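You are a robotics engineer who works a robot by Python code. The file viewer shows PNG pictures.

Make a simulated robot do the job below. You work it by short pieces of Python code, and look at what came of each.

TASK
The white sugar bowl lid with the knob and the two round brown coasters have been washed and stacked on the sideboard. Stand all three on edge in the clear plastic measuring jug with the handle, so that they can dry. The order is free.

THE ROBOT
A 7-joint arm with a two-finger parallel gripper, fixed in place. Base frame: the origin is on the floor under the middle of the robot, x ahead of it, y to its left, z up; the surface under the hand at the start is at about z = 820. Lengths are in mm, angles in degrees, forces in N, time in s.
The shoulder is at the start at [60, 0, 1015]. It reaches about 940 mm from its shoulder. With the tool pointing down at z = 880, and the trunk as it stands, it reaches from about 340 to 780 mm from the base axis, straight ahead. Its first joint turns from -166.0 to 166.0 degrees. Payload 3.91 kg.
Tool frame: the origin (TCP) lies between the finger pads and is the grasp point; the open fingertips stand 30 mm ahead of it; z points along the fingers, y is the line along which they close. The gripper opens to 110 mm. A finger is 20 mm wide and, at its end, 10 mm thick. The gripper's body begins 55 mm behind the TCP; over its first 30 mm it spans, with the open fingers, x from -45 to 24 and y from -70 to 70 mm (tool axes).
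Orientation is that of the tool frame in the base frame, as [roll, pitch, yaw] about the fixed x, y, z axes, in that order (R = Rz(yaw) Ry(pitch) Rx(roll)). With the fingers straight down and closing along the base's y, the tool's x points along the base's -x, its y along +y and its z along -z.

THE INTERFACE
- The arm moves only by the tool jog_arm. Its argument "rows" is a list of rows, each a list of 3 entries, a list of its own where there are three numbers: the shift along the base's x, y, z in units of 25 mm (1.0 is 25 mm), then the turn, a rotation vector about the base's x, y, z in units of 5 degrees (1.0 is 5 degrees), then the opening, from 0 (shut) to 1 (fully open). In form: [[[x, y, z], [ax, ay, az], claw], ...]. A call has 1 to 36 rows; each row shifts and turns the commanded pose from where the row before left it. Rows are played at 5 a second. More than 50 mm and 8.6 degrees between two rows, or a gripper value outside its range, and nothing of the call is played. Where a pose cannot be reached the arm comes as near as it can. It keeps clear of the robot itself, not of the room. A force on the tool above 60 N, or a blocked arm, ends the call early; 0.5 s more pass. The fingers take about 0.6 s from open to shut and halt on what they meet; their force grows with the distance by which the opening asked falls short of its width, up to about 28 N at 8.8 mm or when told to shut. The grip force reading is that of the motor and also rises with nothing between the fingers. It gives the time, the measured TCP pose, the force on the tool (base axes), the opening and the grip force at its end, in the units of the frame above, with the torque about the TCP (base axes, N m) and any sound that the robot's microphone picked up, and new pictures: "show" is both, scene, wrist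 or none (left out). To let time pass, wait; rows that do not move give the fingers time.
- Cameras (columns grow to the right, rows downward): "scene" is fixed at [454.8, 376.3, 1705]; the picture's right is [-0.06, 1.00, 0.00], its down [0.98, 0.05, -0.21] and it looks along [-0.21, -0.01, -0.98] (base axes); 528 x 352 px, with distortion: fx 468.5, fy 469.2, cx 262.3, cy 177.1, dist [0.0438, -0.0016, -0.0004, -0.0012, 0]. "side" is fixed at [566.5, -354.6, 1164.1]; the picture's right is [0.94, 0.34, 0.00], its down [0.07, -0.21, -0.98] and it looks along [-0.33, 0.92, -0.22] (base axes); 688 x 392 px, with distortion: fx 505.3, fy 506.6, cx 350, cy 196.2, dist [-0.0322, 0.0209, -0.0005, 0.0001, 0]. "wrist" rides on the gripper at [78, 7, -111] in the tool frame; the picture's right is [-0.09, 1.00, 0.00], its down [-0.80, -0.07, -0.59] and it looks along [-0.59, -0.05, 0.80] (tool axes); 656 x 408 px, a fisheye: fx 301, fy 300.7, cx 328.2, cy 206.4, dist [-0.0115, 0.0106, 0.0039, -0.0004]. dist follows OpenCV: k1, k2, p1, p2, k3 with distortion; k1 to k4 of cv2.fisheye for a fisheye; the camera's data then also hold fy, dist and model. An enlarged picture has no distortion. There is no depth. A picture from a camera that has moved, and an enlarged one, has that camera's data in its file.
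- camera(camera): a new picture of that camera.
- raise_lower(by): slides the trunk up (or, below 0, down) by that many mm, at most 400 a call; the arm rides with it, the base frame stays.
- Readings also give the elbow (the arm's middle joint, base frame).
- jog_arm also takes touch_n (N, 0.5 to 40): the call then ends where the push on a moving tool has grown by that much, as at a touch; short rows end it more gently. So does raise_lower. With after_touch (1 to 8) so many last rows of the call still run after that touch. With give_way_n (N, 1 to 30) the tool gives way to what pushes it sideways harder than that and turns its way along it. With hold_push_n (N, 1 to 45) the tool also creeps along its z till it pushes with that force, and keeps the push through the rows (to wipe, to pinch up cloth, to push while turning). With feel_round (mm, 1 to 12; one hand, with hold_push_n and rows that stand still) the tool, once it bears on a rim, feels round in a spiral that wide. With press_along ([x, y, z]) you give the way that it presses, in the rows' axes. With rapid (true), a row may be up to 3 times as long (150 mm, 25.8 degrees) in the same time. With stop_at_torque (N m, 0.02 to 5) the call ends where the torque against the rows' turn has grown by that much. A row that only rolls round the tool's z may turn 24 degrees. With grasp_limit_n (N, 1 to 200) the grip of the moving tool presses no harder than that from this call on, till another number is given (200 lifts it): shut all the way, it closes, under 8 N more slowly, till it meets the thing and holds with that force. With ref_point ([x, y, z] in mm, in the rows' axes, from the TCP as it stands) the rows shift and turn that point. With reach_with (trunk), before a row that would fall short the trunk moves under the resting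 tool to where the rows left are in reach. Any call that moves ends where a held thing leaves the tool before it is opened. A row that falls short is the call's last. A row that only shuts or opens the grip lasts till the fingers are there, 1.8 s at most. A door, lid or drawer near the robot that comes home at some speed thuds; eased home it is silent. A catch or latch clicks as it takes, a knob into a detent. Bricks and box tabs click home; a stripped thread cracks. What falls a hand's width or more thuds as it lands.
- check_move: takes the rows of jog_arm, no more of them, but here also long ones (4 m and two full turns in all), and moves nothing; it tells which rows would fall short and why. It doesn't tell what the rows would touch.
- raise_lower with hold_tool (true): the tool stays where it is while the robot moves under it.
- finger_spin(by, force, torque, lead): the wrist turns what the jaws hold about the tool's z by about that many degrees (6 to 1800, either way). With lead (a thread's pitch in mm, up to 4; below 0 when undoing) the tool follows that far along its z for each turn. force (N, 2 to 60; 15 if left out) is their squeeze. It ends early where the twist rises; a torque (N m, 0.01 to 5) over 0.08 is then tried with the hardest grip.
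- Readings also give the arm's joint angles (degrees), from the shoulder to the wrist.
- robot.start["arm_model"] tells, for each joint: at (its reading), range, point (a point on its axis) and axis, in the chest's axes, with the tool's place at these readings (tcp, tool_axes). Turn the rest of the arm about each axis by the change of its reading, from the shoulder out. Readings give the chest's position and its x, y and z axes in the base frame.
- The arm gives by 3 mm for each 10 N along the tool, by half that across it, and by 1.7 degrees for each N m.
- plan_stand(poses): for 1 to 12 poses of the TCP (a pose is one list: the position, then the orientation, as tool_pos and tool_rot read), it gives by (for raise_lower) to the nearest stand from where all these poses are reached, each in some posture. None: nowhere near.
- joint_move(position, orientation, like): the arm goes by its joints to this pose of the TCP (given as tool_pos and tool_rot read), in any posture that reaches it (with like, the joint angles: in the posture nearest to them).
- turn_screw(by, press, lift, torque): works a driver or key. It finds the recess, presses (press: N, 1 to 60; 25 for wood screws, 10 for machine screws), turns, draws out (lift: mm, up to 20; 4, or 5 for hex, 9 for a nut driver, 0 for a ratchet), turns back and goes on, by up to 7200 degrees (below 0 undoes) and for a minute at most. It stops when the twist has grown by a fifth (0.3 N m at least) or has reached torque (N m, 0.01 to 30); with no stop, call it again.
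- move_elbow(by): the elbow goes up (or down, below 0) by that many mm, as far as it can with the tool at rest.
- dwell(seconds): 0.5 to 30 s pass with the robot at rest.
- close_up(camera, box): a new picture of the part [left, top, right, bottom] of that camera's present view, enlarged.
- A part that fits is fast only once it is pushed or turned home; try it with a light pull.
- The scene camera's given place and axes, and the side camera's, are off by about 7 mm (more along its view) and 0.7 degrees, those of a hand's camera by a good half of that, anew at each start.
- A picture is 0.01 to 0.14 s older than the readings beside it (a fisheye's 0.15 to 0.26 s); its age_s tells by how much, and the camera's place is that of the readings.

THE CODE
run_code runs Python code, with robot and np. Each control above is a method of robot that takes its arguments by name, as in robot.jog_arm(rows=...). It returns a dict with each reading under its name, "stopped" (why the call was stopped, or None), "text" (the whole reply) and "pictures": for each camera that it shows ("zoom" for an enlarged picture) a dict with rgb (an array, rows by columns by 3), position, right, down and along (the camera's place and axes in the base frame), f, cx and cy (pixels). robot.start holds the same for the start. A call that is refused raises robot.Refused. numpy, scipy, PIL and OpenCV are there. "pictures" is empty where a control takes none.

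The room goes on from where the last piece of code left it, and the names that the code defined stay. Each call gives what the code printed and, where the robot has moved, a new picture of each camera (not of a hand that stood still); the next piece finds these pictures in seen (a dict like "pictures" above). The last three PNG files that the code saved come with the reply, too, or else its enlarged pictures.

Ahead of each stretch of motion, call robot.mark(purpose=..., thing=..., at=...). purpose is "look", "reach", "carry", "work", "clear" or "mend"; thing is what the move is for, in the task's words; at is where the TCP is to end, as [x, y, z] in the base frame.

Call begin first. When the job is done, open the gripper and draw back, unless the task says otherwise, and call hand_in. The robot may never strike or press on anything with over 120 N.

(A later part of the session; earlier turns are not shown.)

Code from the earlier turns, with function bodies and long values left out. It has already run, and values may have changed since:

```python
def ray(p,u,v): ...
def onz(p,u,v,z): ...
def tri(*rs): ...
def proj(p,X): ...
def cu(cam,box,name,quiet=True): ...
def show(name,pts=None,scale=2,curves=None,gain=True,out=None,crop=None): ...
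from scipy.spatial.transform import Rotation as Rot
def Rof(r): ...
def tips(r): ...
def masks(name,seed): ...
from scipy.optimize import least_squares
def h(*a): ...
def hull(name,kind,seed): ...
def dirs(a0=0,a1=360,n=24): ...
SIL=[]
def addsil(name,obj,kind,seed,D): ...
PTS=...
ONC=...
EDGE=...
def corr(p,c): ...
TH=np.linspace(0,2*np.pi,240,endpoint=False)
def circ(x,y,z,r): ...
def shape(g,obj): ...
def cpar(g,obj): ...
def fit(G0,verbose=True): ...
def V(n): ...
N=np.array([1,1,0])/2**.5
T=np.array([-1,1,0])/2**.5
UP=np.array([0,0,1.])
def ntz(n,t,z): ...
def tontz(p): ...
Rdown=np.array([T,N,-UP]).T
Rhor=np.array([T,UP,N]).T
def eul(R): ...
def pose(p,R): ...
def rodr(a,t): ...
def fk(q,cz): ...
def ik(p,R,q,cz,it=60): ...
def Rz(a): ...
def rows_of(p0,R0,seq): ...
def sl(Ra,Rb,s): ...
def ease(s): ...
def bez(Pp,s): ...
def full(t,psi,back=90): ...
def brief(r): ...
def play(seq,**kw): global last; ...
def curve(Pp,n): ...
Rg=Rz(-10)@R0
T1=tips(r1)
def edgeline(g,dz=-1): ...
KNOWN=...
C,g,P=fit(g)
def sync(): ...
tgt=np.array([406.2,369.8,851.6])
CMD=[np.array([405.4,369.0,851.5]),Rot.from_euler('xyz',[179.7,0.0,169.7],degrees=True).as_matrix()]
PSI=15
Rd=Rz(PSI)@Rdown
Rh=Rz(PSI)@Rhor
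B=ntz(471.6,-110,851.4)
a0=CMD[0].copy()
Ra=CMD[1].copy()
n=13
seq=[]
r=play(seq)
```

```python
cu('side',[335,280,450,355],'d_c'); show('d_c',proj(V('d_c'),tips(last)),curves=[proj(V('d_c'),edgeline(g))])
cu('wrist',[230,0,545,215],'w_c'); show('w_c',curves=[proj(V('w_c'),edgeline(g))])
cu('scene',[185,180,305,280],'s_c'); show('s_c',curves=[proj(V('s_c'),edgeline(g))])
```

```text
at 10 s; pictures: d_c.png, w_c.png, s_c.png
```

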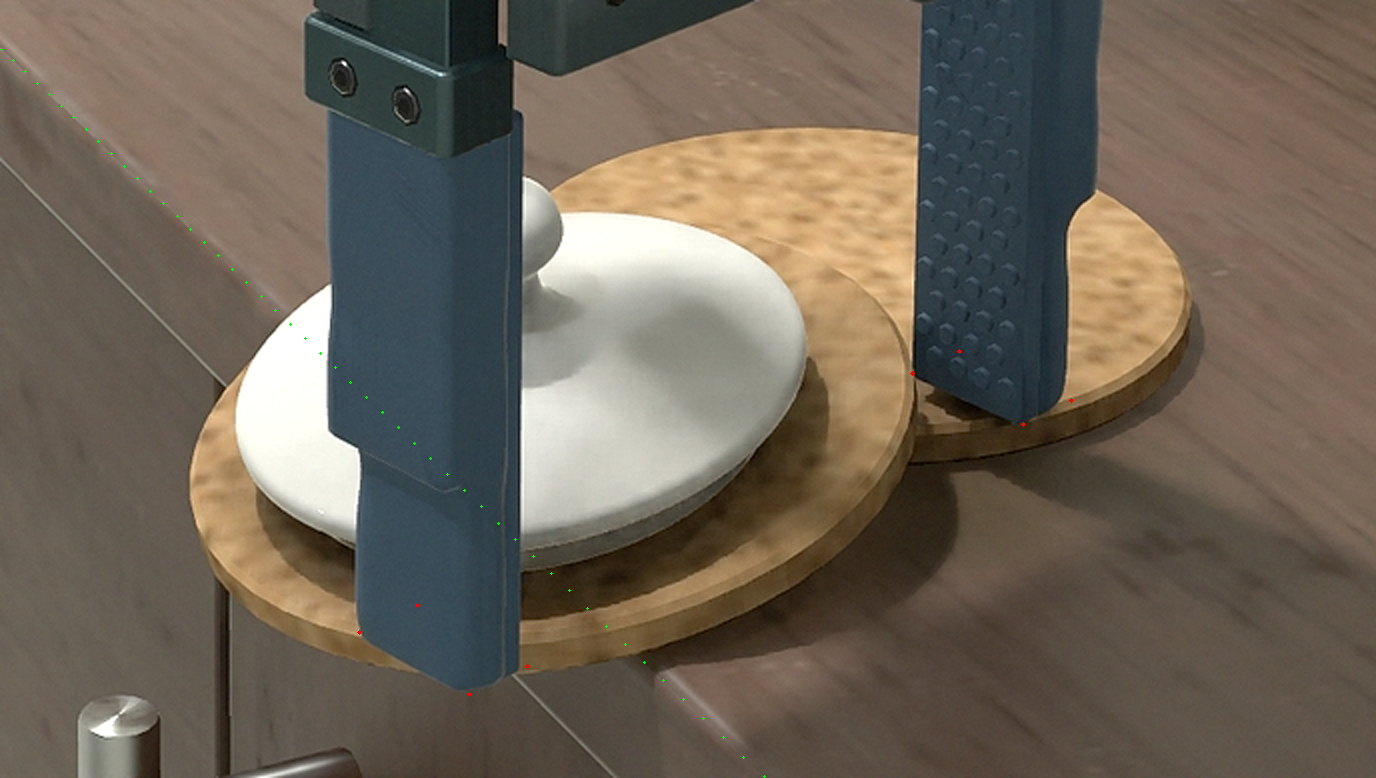

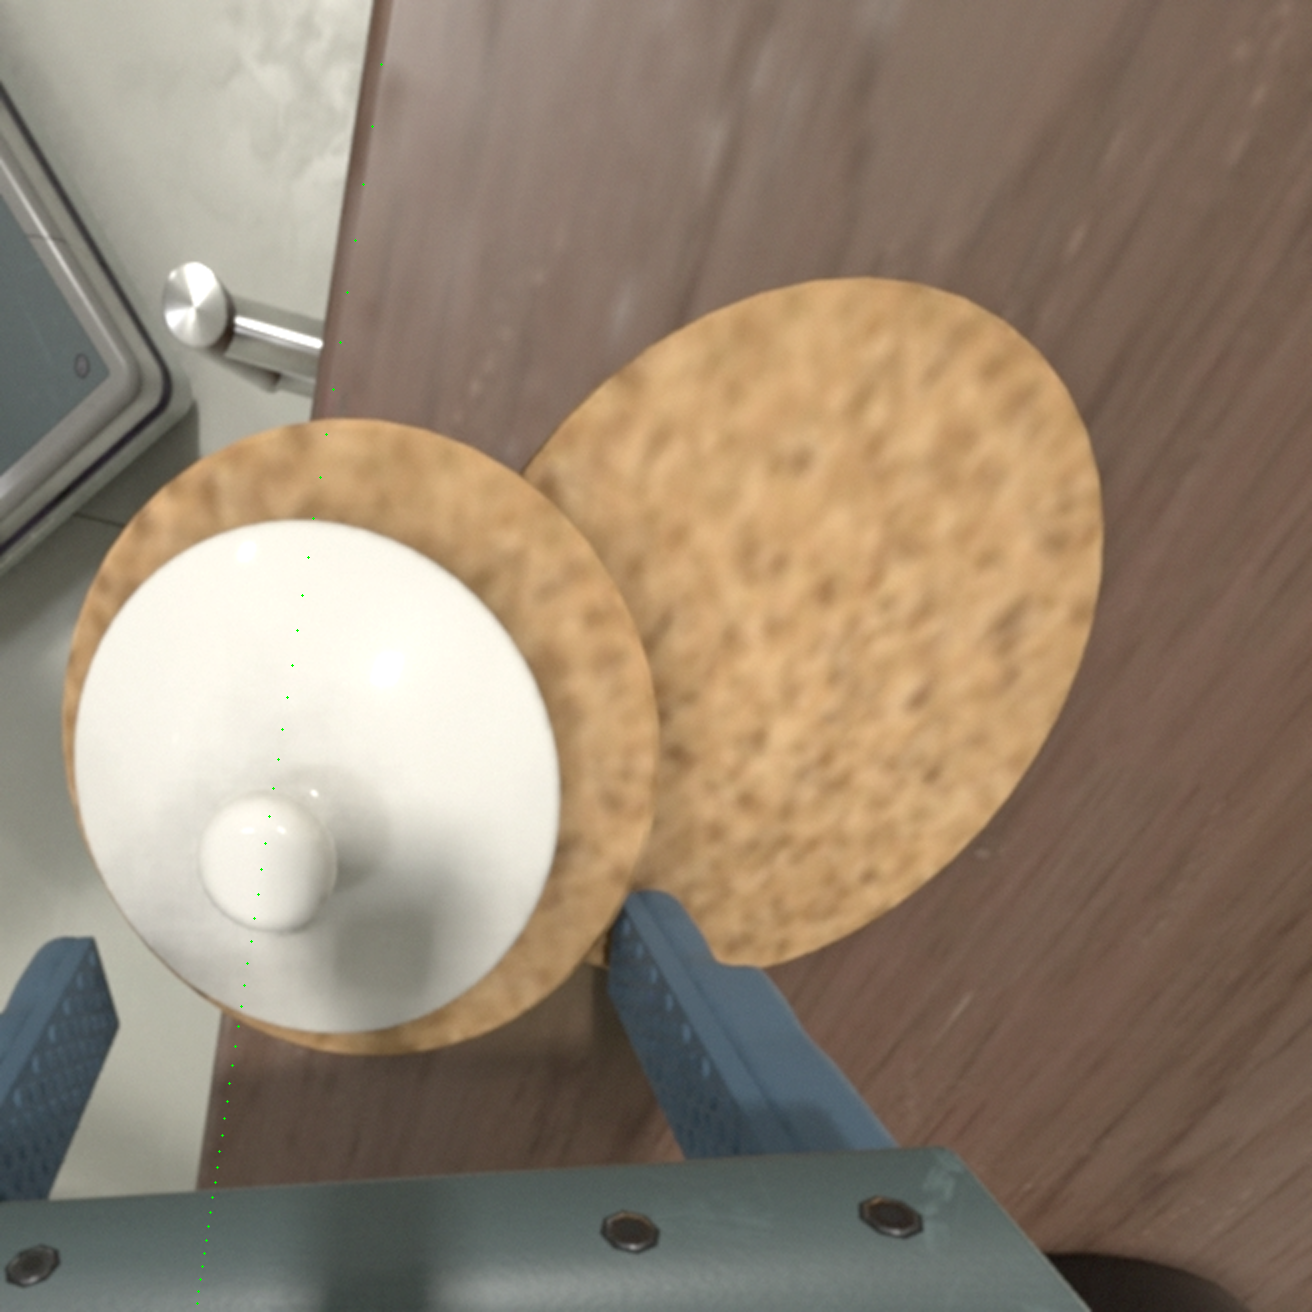

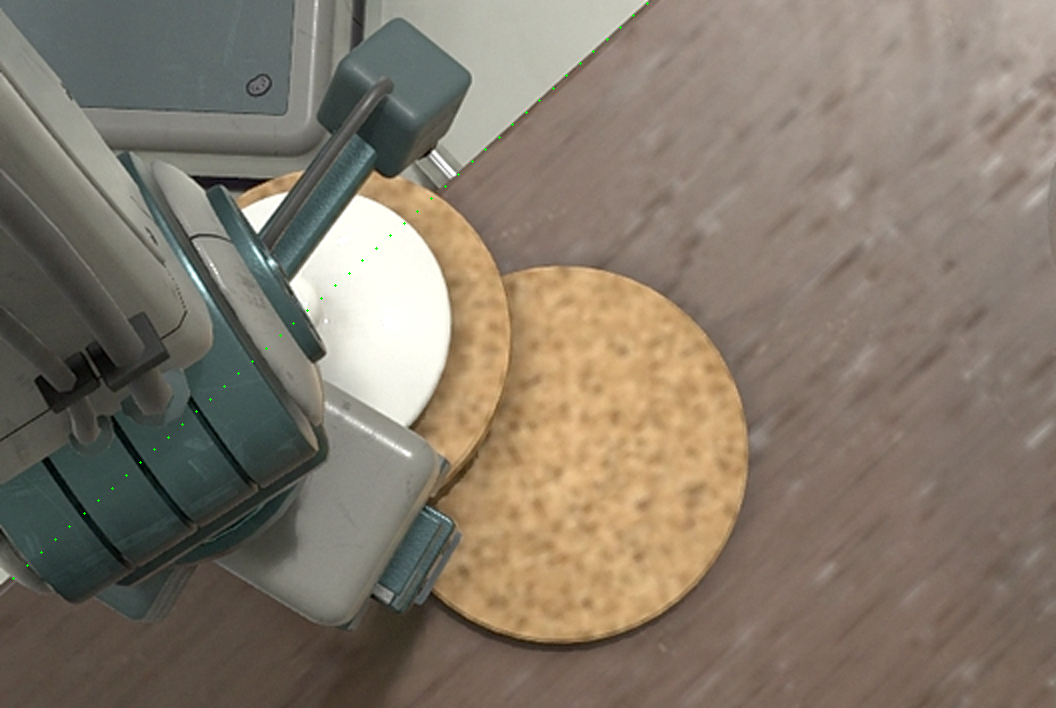

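```python
r2=last; T2=tips(r2)
print(robot.camera(camera='side')['text'][:200])
OB={'up':[('w_c',h((63,720),(85,610),(140,512),(230,445),(350,417),(450,437),(524,478),(600,560),(645,660),(658,760),(635,880),(580,968),(480,1036),(380,1053),(290,1040))),
 ('s_c',h((240,199),(300,172),(400,178),(450,207),(495,268),(511,335),(497,405),(455,468))),
 ('d_c',h((189,495),(210,408),(245,368),(760,235),(850,277),(900,332),(916,400),(908,462),(850,543),(760,605),(660,645),(540,670),(330,657),(250,615),(205,562)))],
 'lid':[('w_c',h((76,750),(100,645),(170,560),(300,518),(420,555),(510,645),(560,790),(530,915),(450,1000),(335,1032),(220,1000),(120,900))),
 ('s_c',h((365,197),(420,238),(452,318),(437,392),(410,426),(245,208))),
 ('d_c',h((235,425),(262,345),(325,289),(610,211),(720,236),(790,295),(806,345),(775,430),(680,503),(560,540),(340,539),(262,492)))],
 'low':[('w_c',h((530,464),(640,354),(750,295),(865,277),(980,307),(1070,400),(1103,530),(1075,690),(990,822),(880,916),(770,965))),
 ('s_c',h((505,274),(565,265),(650,288),(720,355),(748,450),(725,545),(650,620),(560,643),(480,627),(437,597))),
 ('d_c',h((560,186),(660,146),(800,127),(915,136),(1100,190),(1165,241),(1191,305),(1165,385),(1080,434),(930,463)))]}
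def axis_of(a,b): # tilt (deg) of the normal toward -N and -T
    v=UP-N*np.tan(np.radians(a))-T*np.tan(np.radians(b)); return v/np.linalg.norm(v)
def ring(c,ax,r,hh):
    e1=np.cross(ax,[0.3,0.5,0.81] if abs(ax@np.array([0.3,0.5,0.81]))<.9 else [1,0,0]); e1/=np.linalg.norm(e1); e2=np.cross(ax,e1)
    return c+ax*hh+r*(np.outer(np.cos(TH),e1)+np.outer(np.sin(TH),e2))
def m_co(c,ax,th=5.8,rc=49.7): return np.vstack([ring(c,ax,rc,.3),ring(c,ax,rc,th-1),ring(c,ax,rc-1.3,th)])
def m_lid(c,ax,hl=10): return np.vstack([ring(c,ax,39.1-1.7+1.7*np.cos(a),hl+1.7*np.sin(a)) for a in np.radians([-75,-50,-25,0,25,50,75])])
DD=dirs(n=360)
def sdist(view,X,pts):
    sup=(proj(view,X)@DD.T).max(0); return (np.array(pts)@DD.T-sup).max(1)
def res(x,parts=False):
    cu_=ntz(*x[0:3]); ax=axis_of(x[3],x[4]); th=x[9]
    e1=np.cross(T,ax); e2=np.cross(ax,e1); cl=cu_+ax*th+e1*x[5]+e2*x[6]
    M={'up':m_co(cu_,ax,th),'lid':m_lid(cl,ax,x[10]),'low':m_co(ntz(x[7],x[8],g['zt']),UP,th)}
    def view(v):
        q=V(v)
        if v[0]=='w': q['position']=q['position']+x[11:14]
        return q
    r=[(o+v,sdist(view(v),M[o],pts)) for o in OB for v,pts in OB[o]]
    r.append(('knob',proj(view('w_c'),cl+ax*(x[10]+21.2))[0]-h((268,862))[0])); r.append(('pr',x[11:14]/.3))
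    return r if parts else np.concatenate([a for _,a in r])
s=least_squares(res,[465,-65,822,10,0,0,0,535,-40,5.5,10,0,0,0],loss='soft_l1',diff_step=None)
print(s.x,{n:round(float(np.sqrt((a**2).mean())),2) for n,a in res(s.x,True)})
X1=s.x
for uv in h((375,0),(313,415),(221,1012),(197,1188)): print(tontz(onz(V('w_c'),*uv,g['zt']-3)+s.x[11:14]))
for uv in h((392,0),(328,415)): print('round',tontz(onz(V('w_c'),*uv,g['zt'])+s.x[11:14]))
print([tontz(a) for a in T2])
```

```text
taken
[469.7 -70.2 823.8  12.3   0.2  -3.4  -1.4 530.8 -43.    5.7   8.3  -2.8
   2.8   1.8] {'upw_c': 1.11, 'ups_c': 0.94, 'upd_c': 1.04, 'lidw_c': 0.69, 'lids_c': 1.11, 'lidd_c': 1.0, 'loww_c': 2.05, 'lows_c': 1.59, 'lowd_c': 2.14, 'knob': 1.45, 'pr': 8.34}
[454.7  16.3 819.1]
[454.5 -22.  819.1]
[ 453.3 -122.3  819.1]
[ 453.4 -173.3  819.1]
round [456.7  15.9 822.1]
round [456.6 -21.6 822.1]
[array([ 435.7, -126.6,  828.7]), array([ 429.9, -107.4,  828.6]), array([ 426.1, -129.5,  828.6]), array([ 420.3, -110.3,  828.6]), array([526.1, -99.1, 828.8]), array([520.3, -79.9, 828.7]), array([535.7, -96.2, 828.8]), array([529.9, -77. , 828.8])]
at 10 s; pictures: none, as the robot has not moved
```

```python
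def boxdist(X,lo,hi): return np.linalg.norm(np.maximum(np.maximum(np.array(lo)-X,X-np.array(hi)),0),axis=1).min()
def hand_clear(p,R,w,cloud):
    X=(cloud-p)@R; a=w/2
    bx={'f+':[([-10,a,0],[10,a+10,30]),([-11,a,-42],[11,a+17,4]),([-14,a,-62],[14,a+20,-42])],
        'f-':[([-10,-a-10,0],[10,-a,30]),([-11,-a-17,-42],[11,-a,4]),([-14,-a-20,-62],[14,-a,-42])],
        'body':[([-45,-70,-110],[28,70,-55]),([-50,-50,-260],[50,50,-110])],'cam':[([60,-12,-145],[104,28,-100])]}
    return {k:round(float(min(boxdist(X,*b) for b in v)),1) for k,v in bx.items()}
def disc(c,ax,r,hh): return np.vstack([ring(c,ax,rr,hh(rr) if callable(hh) else hh)[::2] for rr in np.linspace(1,r,18)])
def cl_co(c,ax): return np.vstack([disc(c,ax,49.7,0),disc(c,ax,49.7,5.7)])
def cl_lid(c,ax): return np.vstack([disc(c,ax,39.1,lambda r:11+(39-r)*.23),ring(c,ax,39.1,8),ring(c,ax,32,0)]+[disc(c,ax,9.8,z) for z in (26,31,37)])
ax1=axis_of(X1[3],X1[4]); cu1=ntz(*X1[:3]); e1=np.cross(T,ax1); cl1=cu1+ax1*5.7+e1*X1[5]+np.cross(ax1,e1)*X1[6]
table=np.array([ntz(n,t,820.3) for n in np.arange(456,600,3) for t in np.arange(-250,100,3)]+[ntz(456,t,z) for z in np.arange(700,820,3) for t in np.arange(-250,100,3)])
handle=np.vstack([ring(P['handle'],UP,6.5,-z)[::10] for z in range(0,100,4)])
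items=np.vstack([cl_co(cu1,ax1),cl_lid(cl1,ax1)]); low=cl_co(ntz(X1[7],X1[8],820.3),UP)
def regrip(psi,n=20):
    Rh=Rz(psi)@Rhor; A=Rh[:,2]; c=ntz(469.5,-70.5,0); a0=CMD[0]; end=c-A*88+UP*841
    seq=[]
    for i in range(1,n+1):
        s=i/n; u=0.5*s+0.5*ease(s)
        p=bez([a0,a0+UP*75,c-A*70+UP*915,end+UP*35-A*4,end],u)
        seq.append((p,sl(CMD[1],Rh,ease((s-.08)/.92)),94+(72-94)*ease((s-.3)/.5)))
    return seq,Rh,A,c
for psi in (15,20,25):
    seq,Rh,A,c=regrip(psi)
    ext=seq+[(c-A*50+UP*841,Rh,72),(c-A*50+UP*848,Rh,72),(c-A*50+UP*836,Rh,72),(c-A*40+UP*860,Rh,72)]
    print(psi,robot.check_move(rows=rows_of(*CMD,ext))['text'])
seq,Rh,A,c=regrip(20); q=last['joint angles']
for (p,R,w),row in zip(seq,rows_of(*CMD,seq)):
    q,e=ik(p,R,q,1159.5)
    print(tontz(p),round(w),round(np.linalg.norm(row[1])*5,1),hand_clear(p,R,w,items),min(hand_clear(p,R,w,np.vstack([table,handle,low])).values()),np.round(q))
```

```text
15 would fall short: row 11, 12, 13, 14, 15 (row 11: joint 4 at its end (1 is at the shoulder); short by 9.0 mm and 6.0 degrees; another posture of the arm reaches the last pose; with reach_with the robot looks for a place from which the rows are in reach)
20 would fall short: row 11, 12 (row 11: joint 4 at its end (1 is at the shoulder); short by 3.0 mm and 2.0 degrees; another posture of the arm reaches the last pose; with reach_with the robot looks for a place from which the rows are in reach)
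25 every row is in reach
[ 477.6 -103.1  866.8] 94 0.0 {'f+': 3.7, 'f-': 10.4, 'body': 55.0, 'cam': 102.3} 10.9 [-38.  46.  -1. 117.   2.  17.  63.]
[ 476.2 -103.   875.7] 94 0.1 {'f+': 6.5, 'f-': 16.1, 'body': 63.8, 'cam': 111.1} 19.8 [-38.  45.  -1. 117.   2.  17.  63.]
[ 473.6 -102.7  884.4] 94 1.4 {'f+': 15.9, 'f-': 23.0, 'body': 72.6, 'cam': 119.9} 29.7 [-37.  43.  -0. 119.   2.  16.  63.]
[ 469.4 -102.3  892.3] 94 2.7 {'f+': 22.3, 'f-': 29.0, 'body': 80.8, 'cam': 128.3} 39.9 [-35.  41.   2. 122.   3.  13.  61.]
[ 463.6 -101.8  898.8] 94 3.9 {'f+': 29.4, 'f-': 33.4, 'body': 88.3, 'cam': 135.9} 49.8 [-31.  40.   5. 125.   3.   8.  59.]
[ 456.4 -101.2  903.5] 94 4.9 {'f+': 37.4, 'f-': 35.9, 'body': 94.3, 'cam': 142.3} 55.1 [-25.  38.  11. 129.   3.   1.  57.]
[ 448.  -100.6  906.1] 93 5.7 {'f+': 39.5, 'f-': 36.8, 'body': 98.5, 'cam': 147.3} 56.9 [-17.  39.  17. 134.   2.  -7.  55.]
[ 439.  -100.1  906.6] 92 6.4 {'f+': 38.4, 'f-': 36.0, 'body': 101.7, 'cam': 151.3} 57.3 [ -8.  40.  24. 138.  -2. -16.  54.]
[429.7 -99.7 905.1] 89 6.9 {'f+': 38.2, 'f-': 34.3, 'body': 104.3, 'cam': 154.7} 56.8 [ -1.  44.  28. 142.  -8. -26.  53.]
[420.7 -99.4 901.8] 86 7.2 {'f+': 39.1, 'f-': 31.9, 'body': 106.7, 'cam': 157.9} 55.5 [  5.  48.  30. 145. -15. -36.  52.]
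[412.3 -99.4 896.9] 83 7.3 {'f+': 40.5, 'f-': 29.2, 'body': 108.9, 'cam': 160.8} 53.7 [  8.  53.  27. 147. -25. -46.  53.]
[404.9 -99.5 890.9] 80 7.3 {'f+': 41.3, 'f-': 26.6, 'body': 110.7, 'cam': 163.7} 51.7 [  7.  58.  21. 147. -35. -57.  55.]
[398.8 -99.7 884.1] 77 7.1 {'f+': 41.2, 'f-': 24.3, 'body': 108.0, 'cam': 161.9} 49.5 [ 10.  65.  19. 147. -43. -65.  52.]
[ 394.  -100.   876.8] 74 6.7 {'f+': 40.8, 'f-': 21.0, 'body': 105.6, 'cam': 159.8} 47.3 [ 13.  71.  18. 145. -51. -70.  50.]
[ 390.5 -100.3  869.5] 73 6.1 {'f+': 40.8, 'f-': 17.6, 'body': 102.6, 'cam': 157.9} 45.1 [ 15.  76.  16. 142. -58. -75.  48.]
[ 388.2 -100.5  862.5] 72 5.4 {'f+': 41.1, 'f-': 14.6, 'body': 99.6, 'cam': 155.3} 43.2 [ 16.  80.  15. 139. -64. -78.  48.]
[ 387.  -100.7  855.9] 72 4.5 {'f+': 41.3, 'f-': 12.8, 'body': 97.2, 'cam': 152.6} 41.4 [ 17.  84.  14. 136. -69. -81.  48.]
[ 386.5 -100.8  850. ] 72 3.4 {'f+': 41.2, 'f-': 11.9, 'body': 95.4, 'cam': 150.5} 39.7 [ 18.  87.  14. 133. -73. -82.  48.]
[ 386.5 -100.7  845. ] 72 2.2 {'f+': 40.4, 'f-': 11.6, 'body': 94.1, 'cam': 149.0} 38.4 [ 18.  89.  14. 132. -75. -84.  48.]
[ 386.8 -100.6  841. ] 72 0.8 {'f+': 39.1, 'f-': 12.9, 'body': 93.5, 'cam': 148.1} 37.6 [ 18.  90.  14. 130. -76. -84.  48.]
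at 10 s; pictures: scene, wrist, side
```

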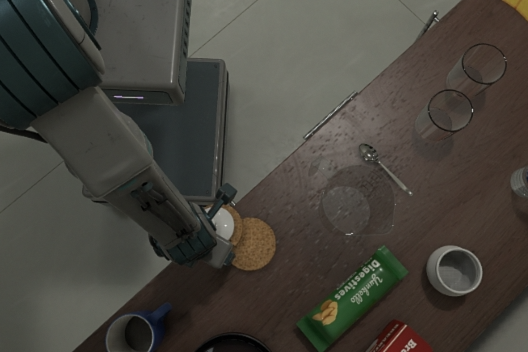

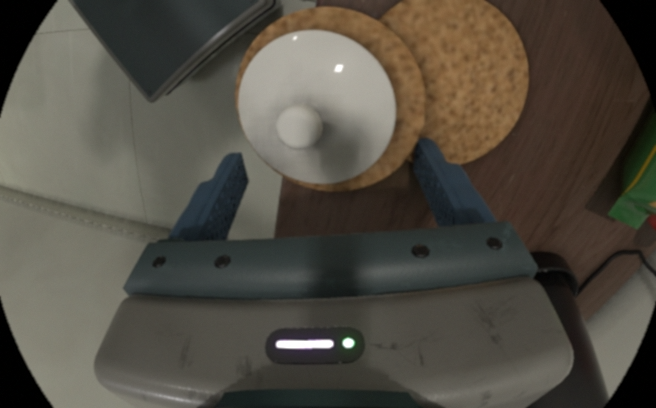

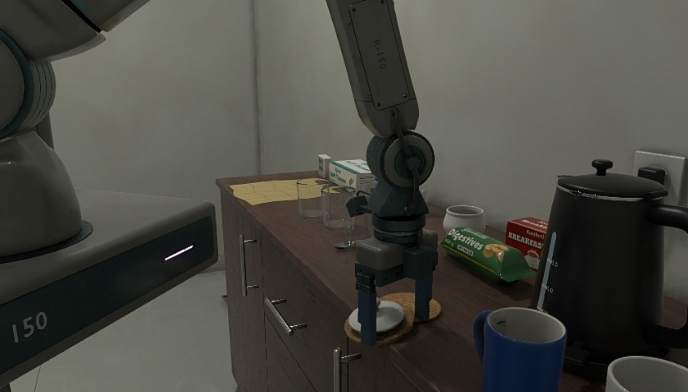

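```python
def regrip(psi,c,zend,w0,w1,back=92,n=22,rise=80,ztop=918):
    Rh=Rz(psi)@Rhor; A=Rh[:,2]; a0=CMD[0]; end=c-A*back+UP*zend
    seq=[]
    for i in range(1,n+1):
        s=i/n; u=0.4*s+0.6*ease(s)
        p=bez([a0,a0+UP*rise,c-A*70-T*30+UP*ztop,end+UP*35-A*4-T*8,end],u)
        seq.append((p,sl(CMD[1],Rh,ease((s-.08)/.92)),w0+(w1-w0)*ease((s-.3)/.4)))
    return seq,Rh,A
c=ntz(469.5,-70.5,0)
seq,Rh,A=regrip(25,c,840,94,74)
mn=min(min(hand_clear(p,R,w,items).values()) for p,R,w in seq[3:])
chk=robot.check_move(rows=rows_of(*CMD,seq+[(c-A*50+UP*840,Rh,72)]))['text']; print(mn,chk)
if chk=='every row is in reach' and mn>12:
    robot.mark(purpose='mend',thing='lid and upper coaster',at=[float(a) for a in seq[-1][0]])
    play(seq)
    cu('side',[290,270,450,380],'d_e'); show('d_e',proj(V('d_e'),tips(last)),curves=[proj(V('d_e'),edgeline(g)),proj(V('d_e'),m_co(cu1,ax1))[::6]])
    cu('wrist',[215,30,445,260],'w_e'); show('w_e',curves=[proj(V('w_e'),edgeline(g)),proj(V('w_e'),m_co(cu1,ax1))[::6]])
```

```text
16.7 every row is in reach
t 14.9 pos [349.6, 196.0, 839.1] ntz [ 385.8 -108.6  839.1] rot [90.2, -0.1, 160.0] F [1.2, -0.5, 0.7] M [-0.02, 0.01, 0.0] w 74.7 0.0 stop None
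   q [39.3, 94.5, 24.9, 128.3, -89.8, -57.6, 51.5] elbow [359.9, -228.0, 1095.2] trunk [-605.0, 5.0] {"joints allow a turn about the tool's z of": [120.0, -220.0]}
at 15 s; pictures: scene, wrist, side, d_e.png, w_e.png
```

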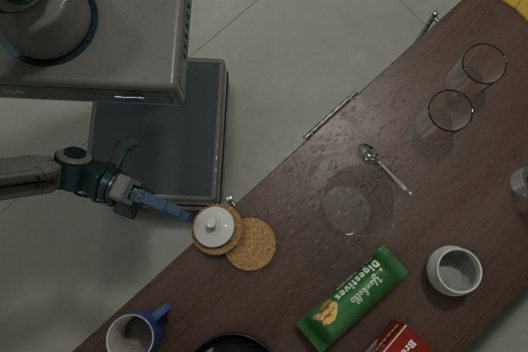

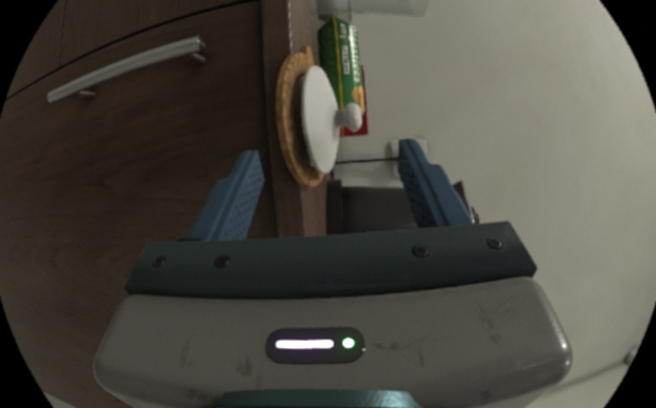

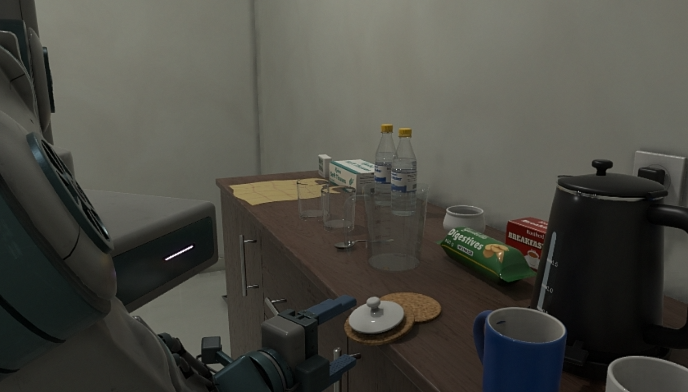

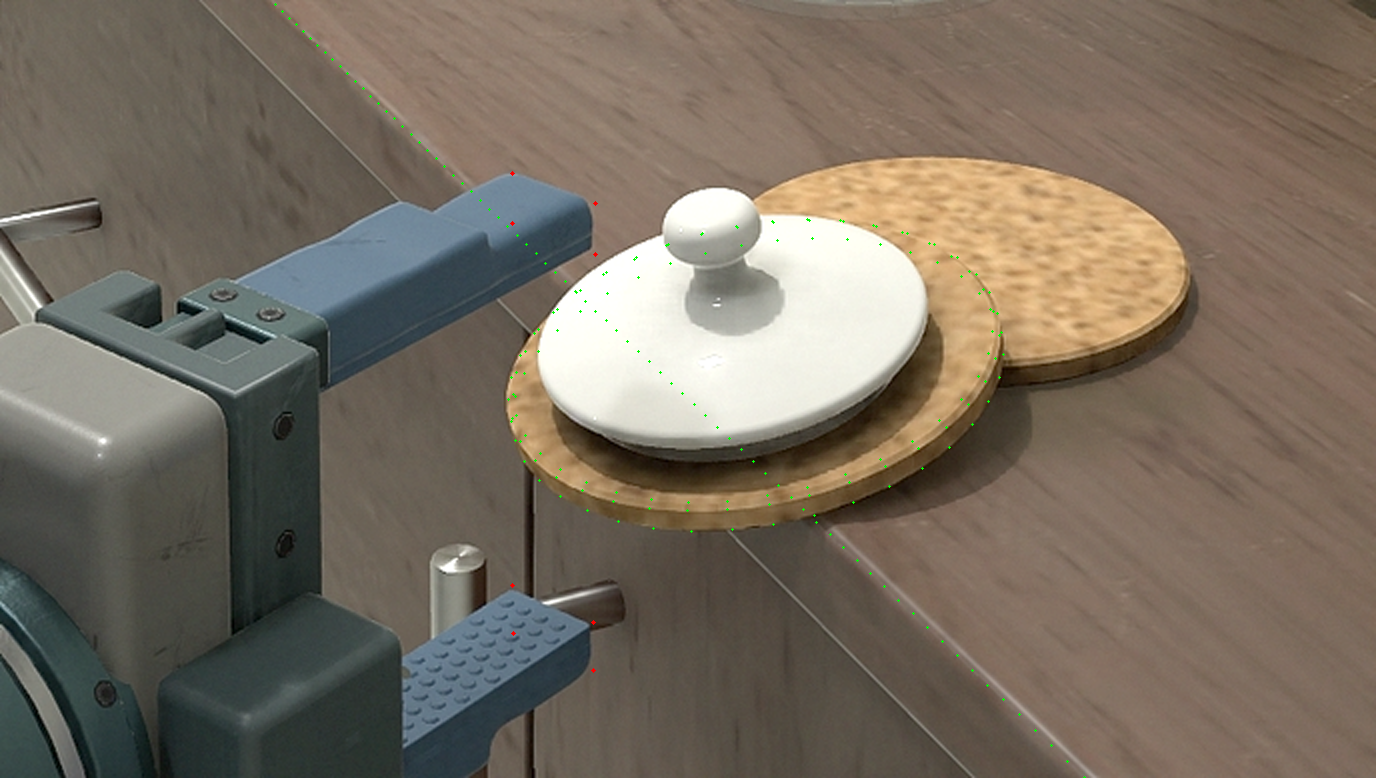

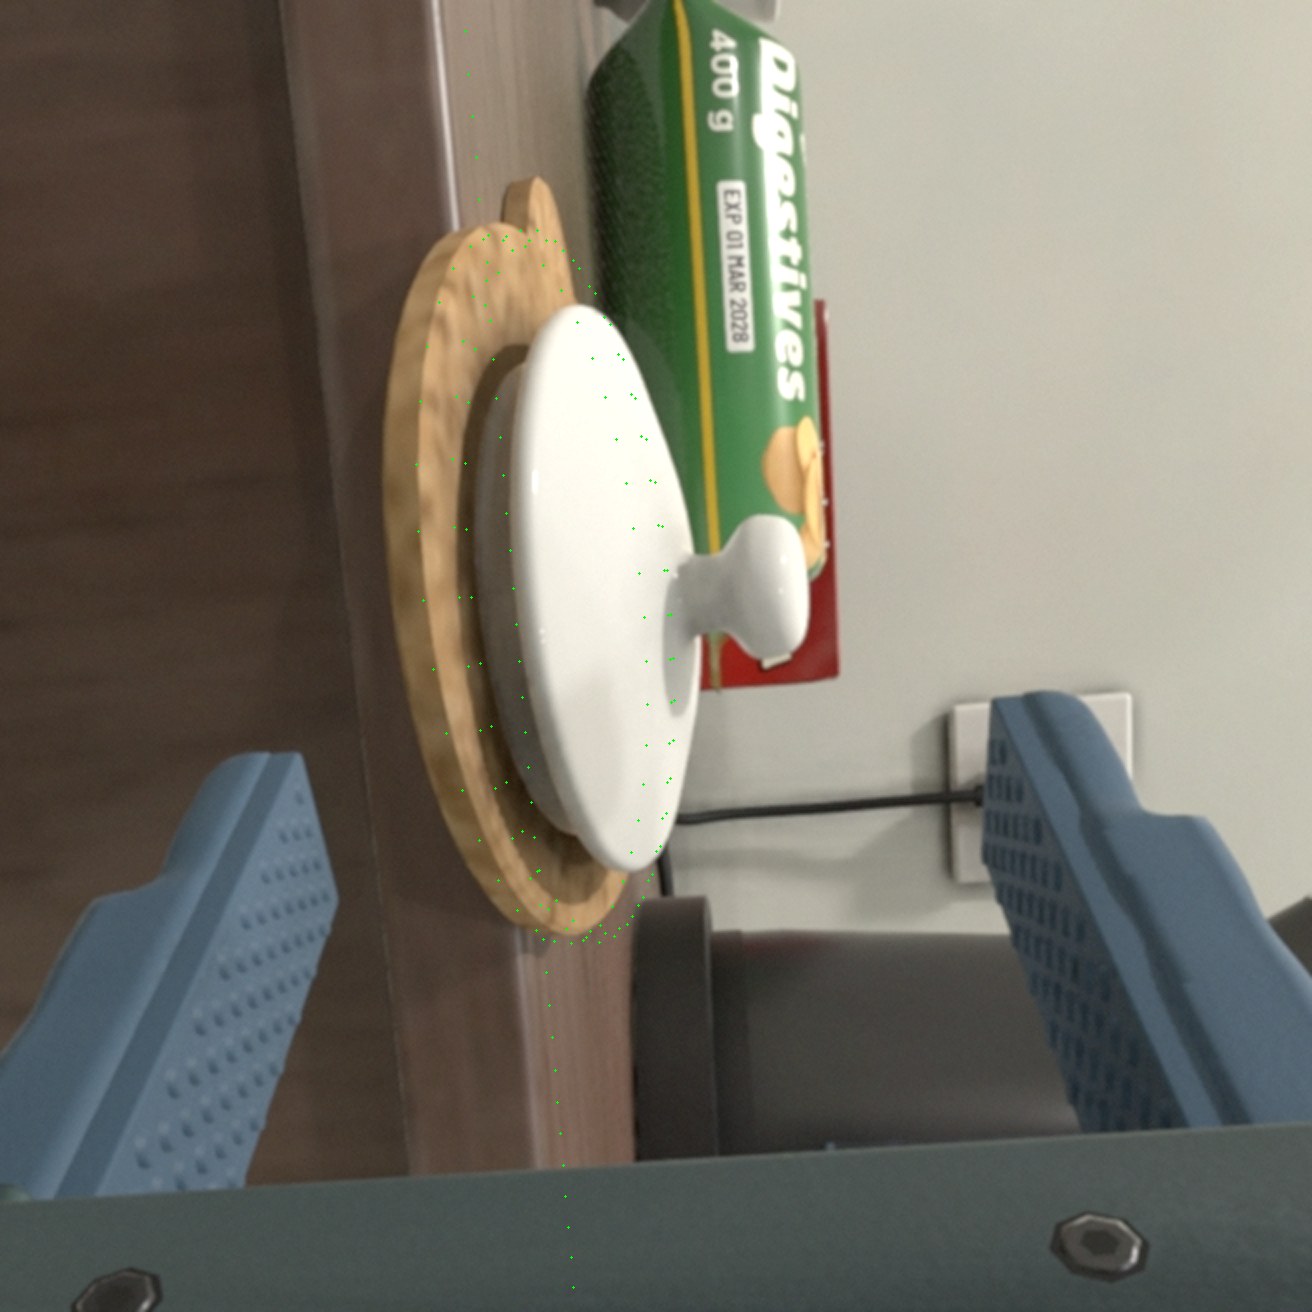

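```python
r3=last
cu('scene',[160,185,285,275],'s_e'); show('s_e',proj(V('s_e'),np.vstack([tips(last),cl1+ax1*31])),curves=[proj(V('s_e'),edgeline(g)),proj(V('s_e'),m_co(cu1,ax1))[::6],proj(V('s_e'),m_lid(cl1,ax1))[720:960:6]])
# lid profile from the wrist view
lidp=h((580,304),(620,335),(660,425),(691,540),(700,660),(685,780),(660,852),(632,871),(590,845),(550,760),(521,630),(510,480),(520,380),(545,325))
cop=h((497,222),(450,235),(405,310),(383,460),(395,630),(430,790),(485,895),(565,935),(610,905))
knp=h((765,515),(797,535),(809,590),(800,640),(775,659),(735,640),(728,545))
flp=h((474,530),(480,430),(500,378),(490,680),(520,775),(555,826))
def m_dome(c,ax,hl,hd,pw): 
    return np.vstack([m_lid(c,ax,hl)]+[ring(c,ax,r_,hl+1.7+hd*(1-(r_/37.4)**pw)) for r_ in (8,12,16,20,24,28,32,35)])
def m_knob(c,ax,hk): return np.vstack([ring(c,ax,r_,hk+z) for r_,z in [(6,-11),(9,-8),(9.8,-5),(8.8,-2),(5,-.3),(.5,0)]])
def res(x):
    q=V('w_e'); q['position']=q['position']+x[:3]
    return np.r_[sdist(q,m_co(cu1,ax1),cop),sdist(q,m_dome(cl1,ax1,x[3],x[4],x[5]),lidp),sdist(q,m_knob(cl1,ax1,x[6]),knp),sdist(q,np.vstack([ring(cl1,ax1,x[7],0),ring(cl1,ax1,x[7],6)]),flp),(x[5]-1.7)/.5,(x[7]-32)/1]
s=least_squares(res,[0,0,3,9,7,1.7,37,32]); print(s.x,res(s.x))
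```

```text
[ 0.3 -1.9  4.   8.8  8.7  1.9 36.6 32.7] [ 0.2 -1.4 -1.5  0.3  0.4  1.8  0.   0.8  0.2  0.2 -0.2 -0.2 -0.3  0.1
  1.   0.6 -0.4 -1.8 -1.1 -0.2  1.3  1.9  0.1 -0.2  0.2 -0.1 -0.2 -0.1
  0.3 -0.5 -0.6  0.9  1.  -0.5 -0.8 -0.4  0.5  0.7]
at 15 s; pictures: s_e.png
```

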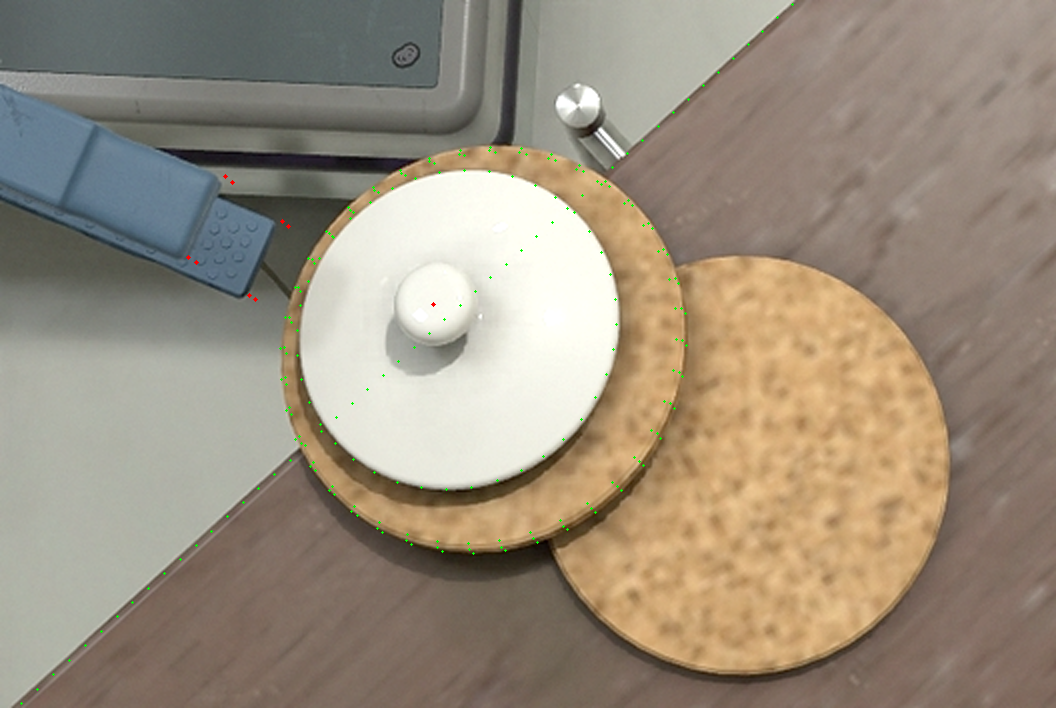

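```python
XT=Rh[:,0]
gp=c-A*51.2+XT*0.7
robot.mark(purpose='reach',thing='lid and upper coaster',at=[float(a) for a in gp+UP*838])
a0=CMD[0].copy(); seq=[]
for i in range(1,7): seq.append((a0+(gp+UP*840-a0)*ease(i/6),Rh,74 if i<3 else 66))
for lo,up in [(809,872),(812,871),(816,871),(820,871),(823.5,870.5),(826,869.5),(826,869.5),(826,869.5)]:
    seq.append((gp+UP*(lo+up)/2,Rh,up-lo))
for p,R,w in seq[:8]: print(hand_clear(p,R,w,items),hand_clear(p,R,w,np.vstack([table,handle])))
play(seq)
cu('side',[320,275,450,365],'d_f2'); show('d_f2',proj(V('d_f2'),tips(last)))
cu('wrist',[225,40,435,250],'w_f2'); show('w_f2',curves=[proj(V('w_f2'),edgeline(g))])
cu('scene',[160,185,285,275],'s_f2'); show('s_f2',proj(V('s_f2'),tips(last)),curves=[proj(V('s_f2'),edgeline(g))])
```

```text
{'f+': 40.3, 'f-': 15.2, 'body': 94.4, 'cam': 149.0} {'f+': 67.0, 'f-': 35.8, 'body': 98.0, 'cam': 183.3}
{'f+': 33.3, 'f-': 11.1, 'body': 86.9, 'cam': 141.9} {'f+': 63.7, 'f-': 29.0, 'body': 91.2, 'cam': 176.5}
{'f+': 22.7, 'f-': 6.4, 'body': 77.1, 'cam': 132.7} {'f+': 56.4, 'f-': 20.1, 'body': 82.4, 'cam': 167.6}
{'f+': 14.6, 'f-': 6.4, 'body': 67.2, 'cam': 123.5} {'f+': 53.9, 'f-': 11.4, 'body': 73.5, 'cam': 158.6}
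{'f+': 10.4, 'f-': 6.4, 'body': 59.7, 'cam': 116.5} {'f+': 52.9, 'f-': 4.7, 'body': 66.7, 'cam': 151.8}
{'f+': 9.4, 'f-': 6.3, 'body': 56.7, 'cam': 113.7} {'f+': 52.7, 'f-': 1.8, 'body': 64.0, 'cam': 149.0}
{'f+': 8.4, 'f-': 4.3, 'body': 56.7, 'cam': 113.8} {'f+': 51.7, 'f-': 1.8, 'body': 64.0, 'cam': 149.3}
{'f+': 7.5, 'f-': 1.3, 'body': 56.7, 'cam': 113.9} {'f+': 50.7, 'f-': 1.8, 'body': 64.0, 'cam': 149.5}
t 18.4 pos [363.4, 235.2, 848.2] ntz [423.3 -90.7 848.2] rot [90.2, 0.2, 160.0] F [-0.3, -0.1, 0.0] M [-0.02, 0.02, 0.04] w 43.0 0.1 stop None
   q [35.6, 96.0, 30.2, 127.5, -83.1, -55.4, 48.4] elbow [374.7, -202.5, 1084.5] trunk [-605.0, 5.0] {'mean force': [0.18, -0.09, -0.13], "joints allow a turn about the tool's z of": [120.0, -240.0]}
at 18 s; pictures: scene, wrist, side, d_f2.png, w_f2.png, s_f2.png
```

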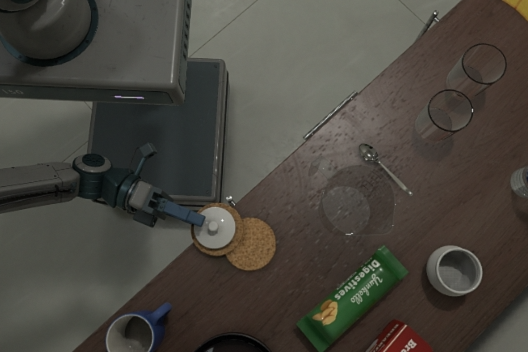

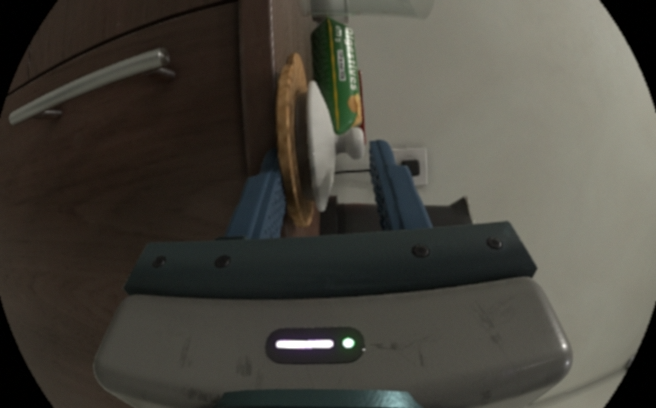

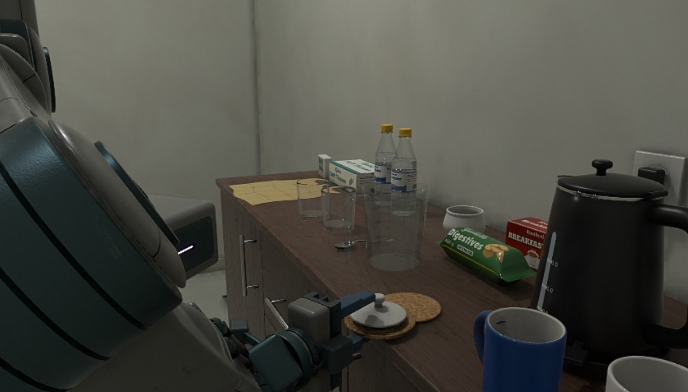

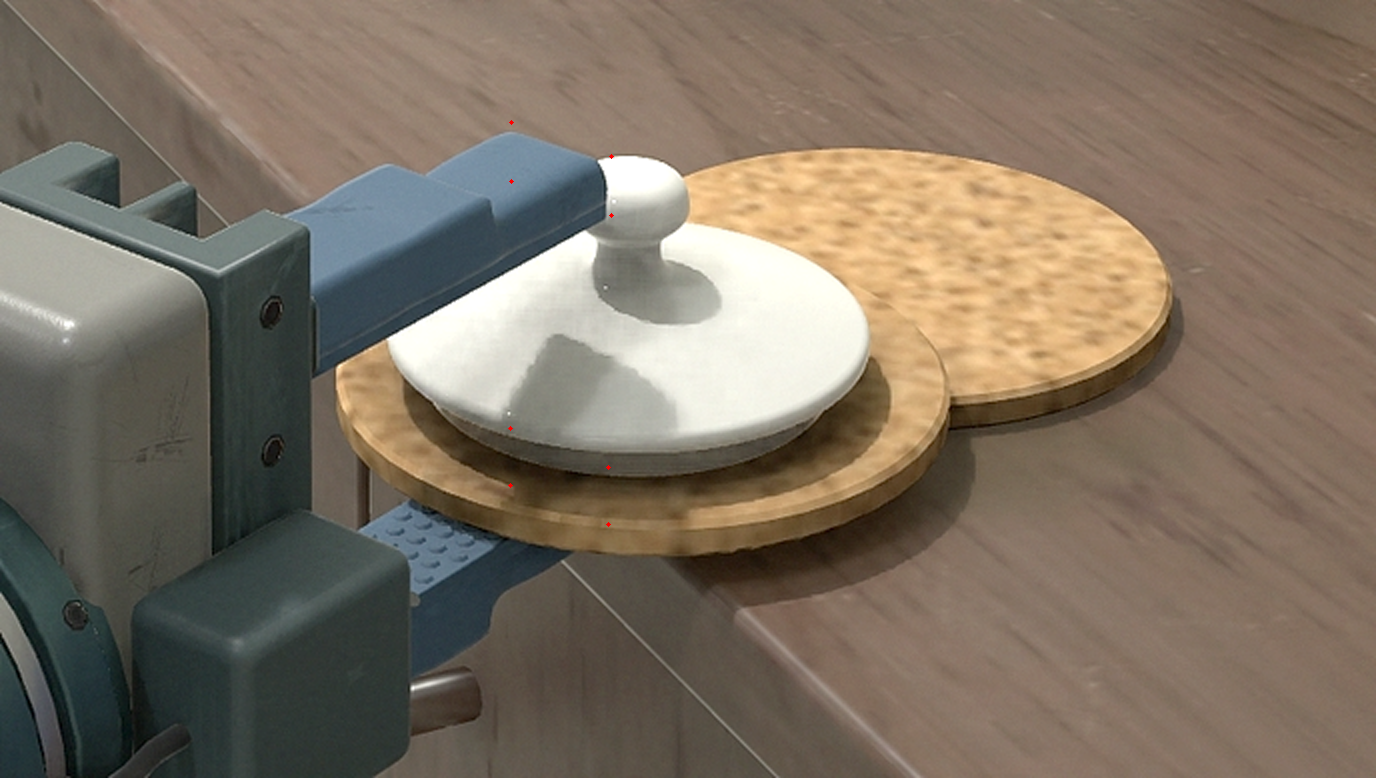

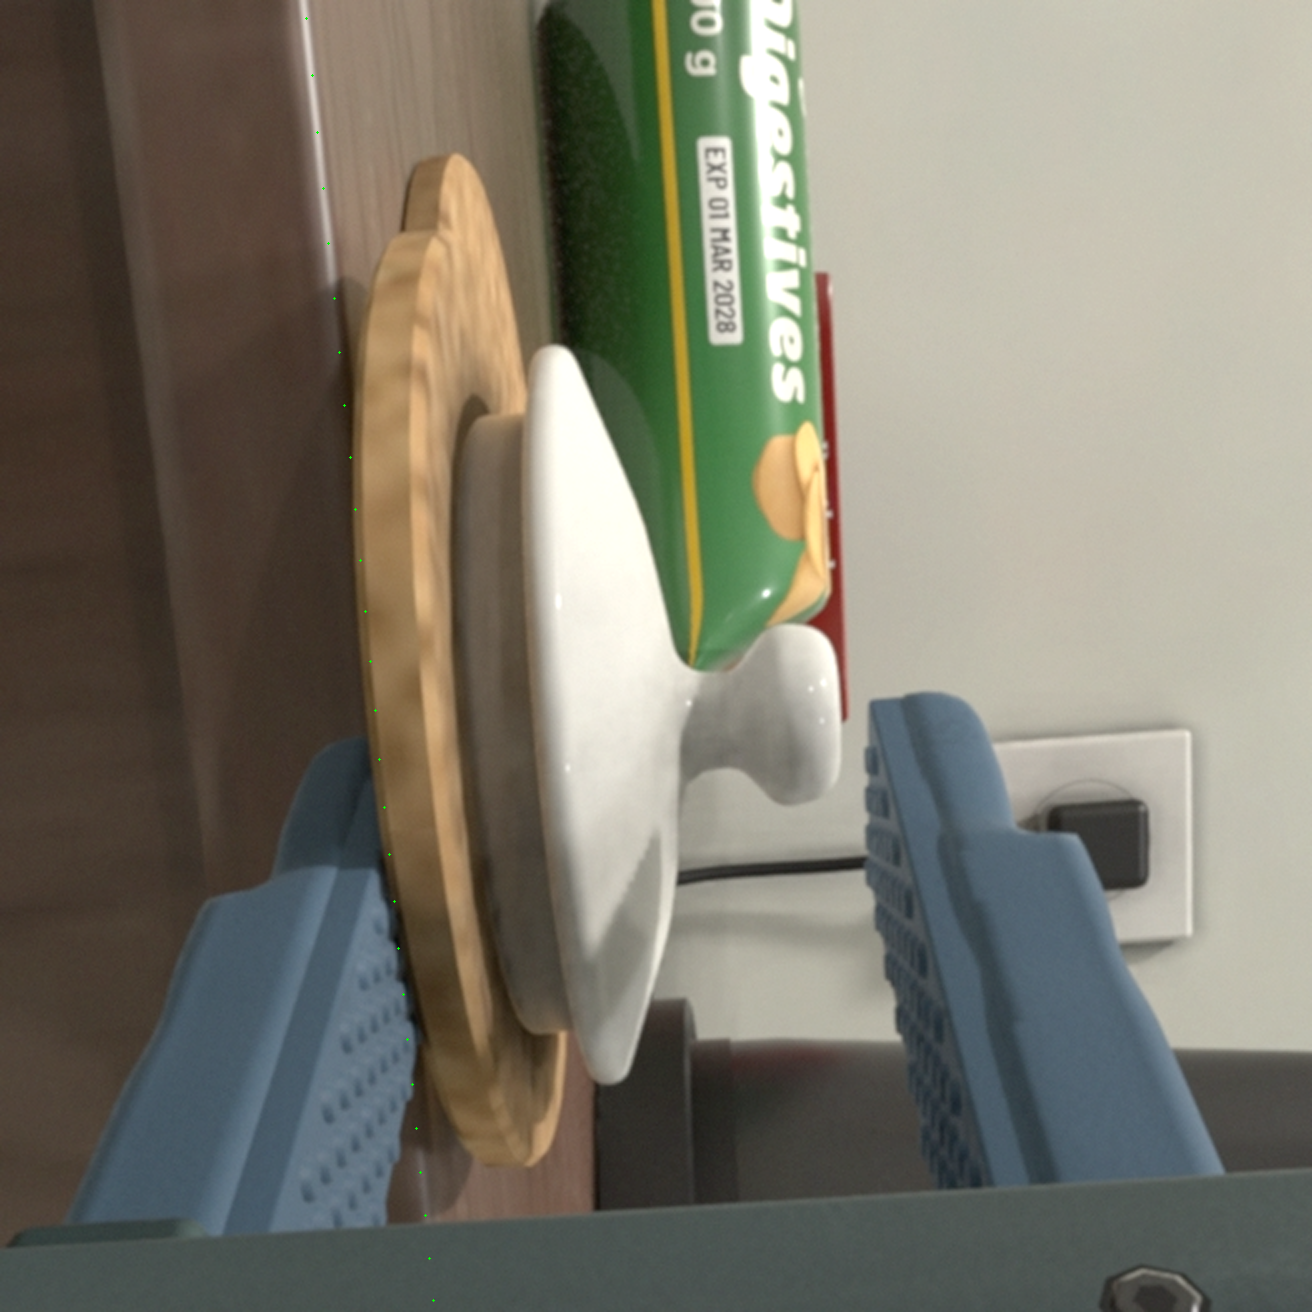

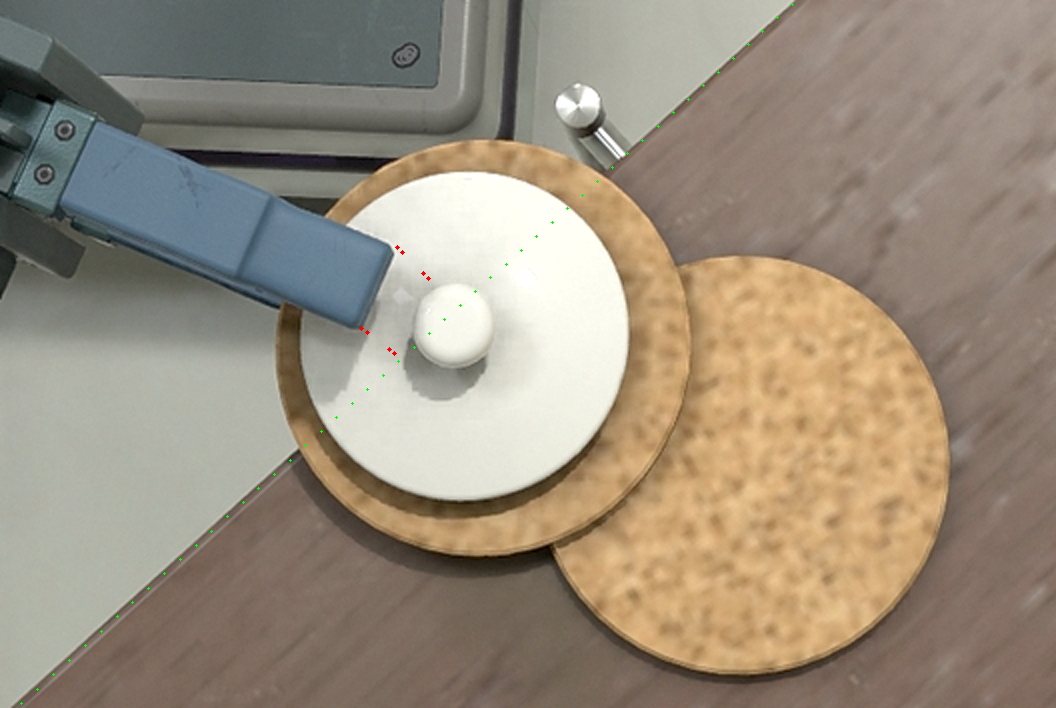

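```python
seq=[(gp+UP*(826+up)/2,Rh,up-826) for up in (865,860.5,856.5,853,849.5)]
seq+=[(gp+UP*837.4,Rh,19),(gp+UP*837.4,Rh,0),(gp+UP*837.4,Rh,0)]
play(seq,grasp_limit_n=14)
r4=last
cu('side',[320,275,450,365],'d_g2'); show('d_g2')
cu('wrist',[225,40,435,250],'w_g2'); show('w_g2')
```

```text
t 25.2 pos [362.6, 234.0, 837.7] ntz [421.9 -90.9 837.7] rot [90.1, 0.1, 160.0] F [-0.3, 0.9, 0.6] M [0.08, 0.0, 0.0] w 20.5 12.2 stop None
   q [35.4, 97.1, 29.5, 125.9, -84.3, -55.8, 49.1] elbow [377.1, -199.2, 1082.0] trunk [-605.0, 5.0] {'mean force': [0.4, 0.5, 0.82], "joints allow a turn about the tool's z of": [120.0, -220.0]}
at 26 s; pictures: scene, wrist, side, d_g2.png, w_g2.png
```

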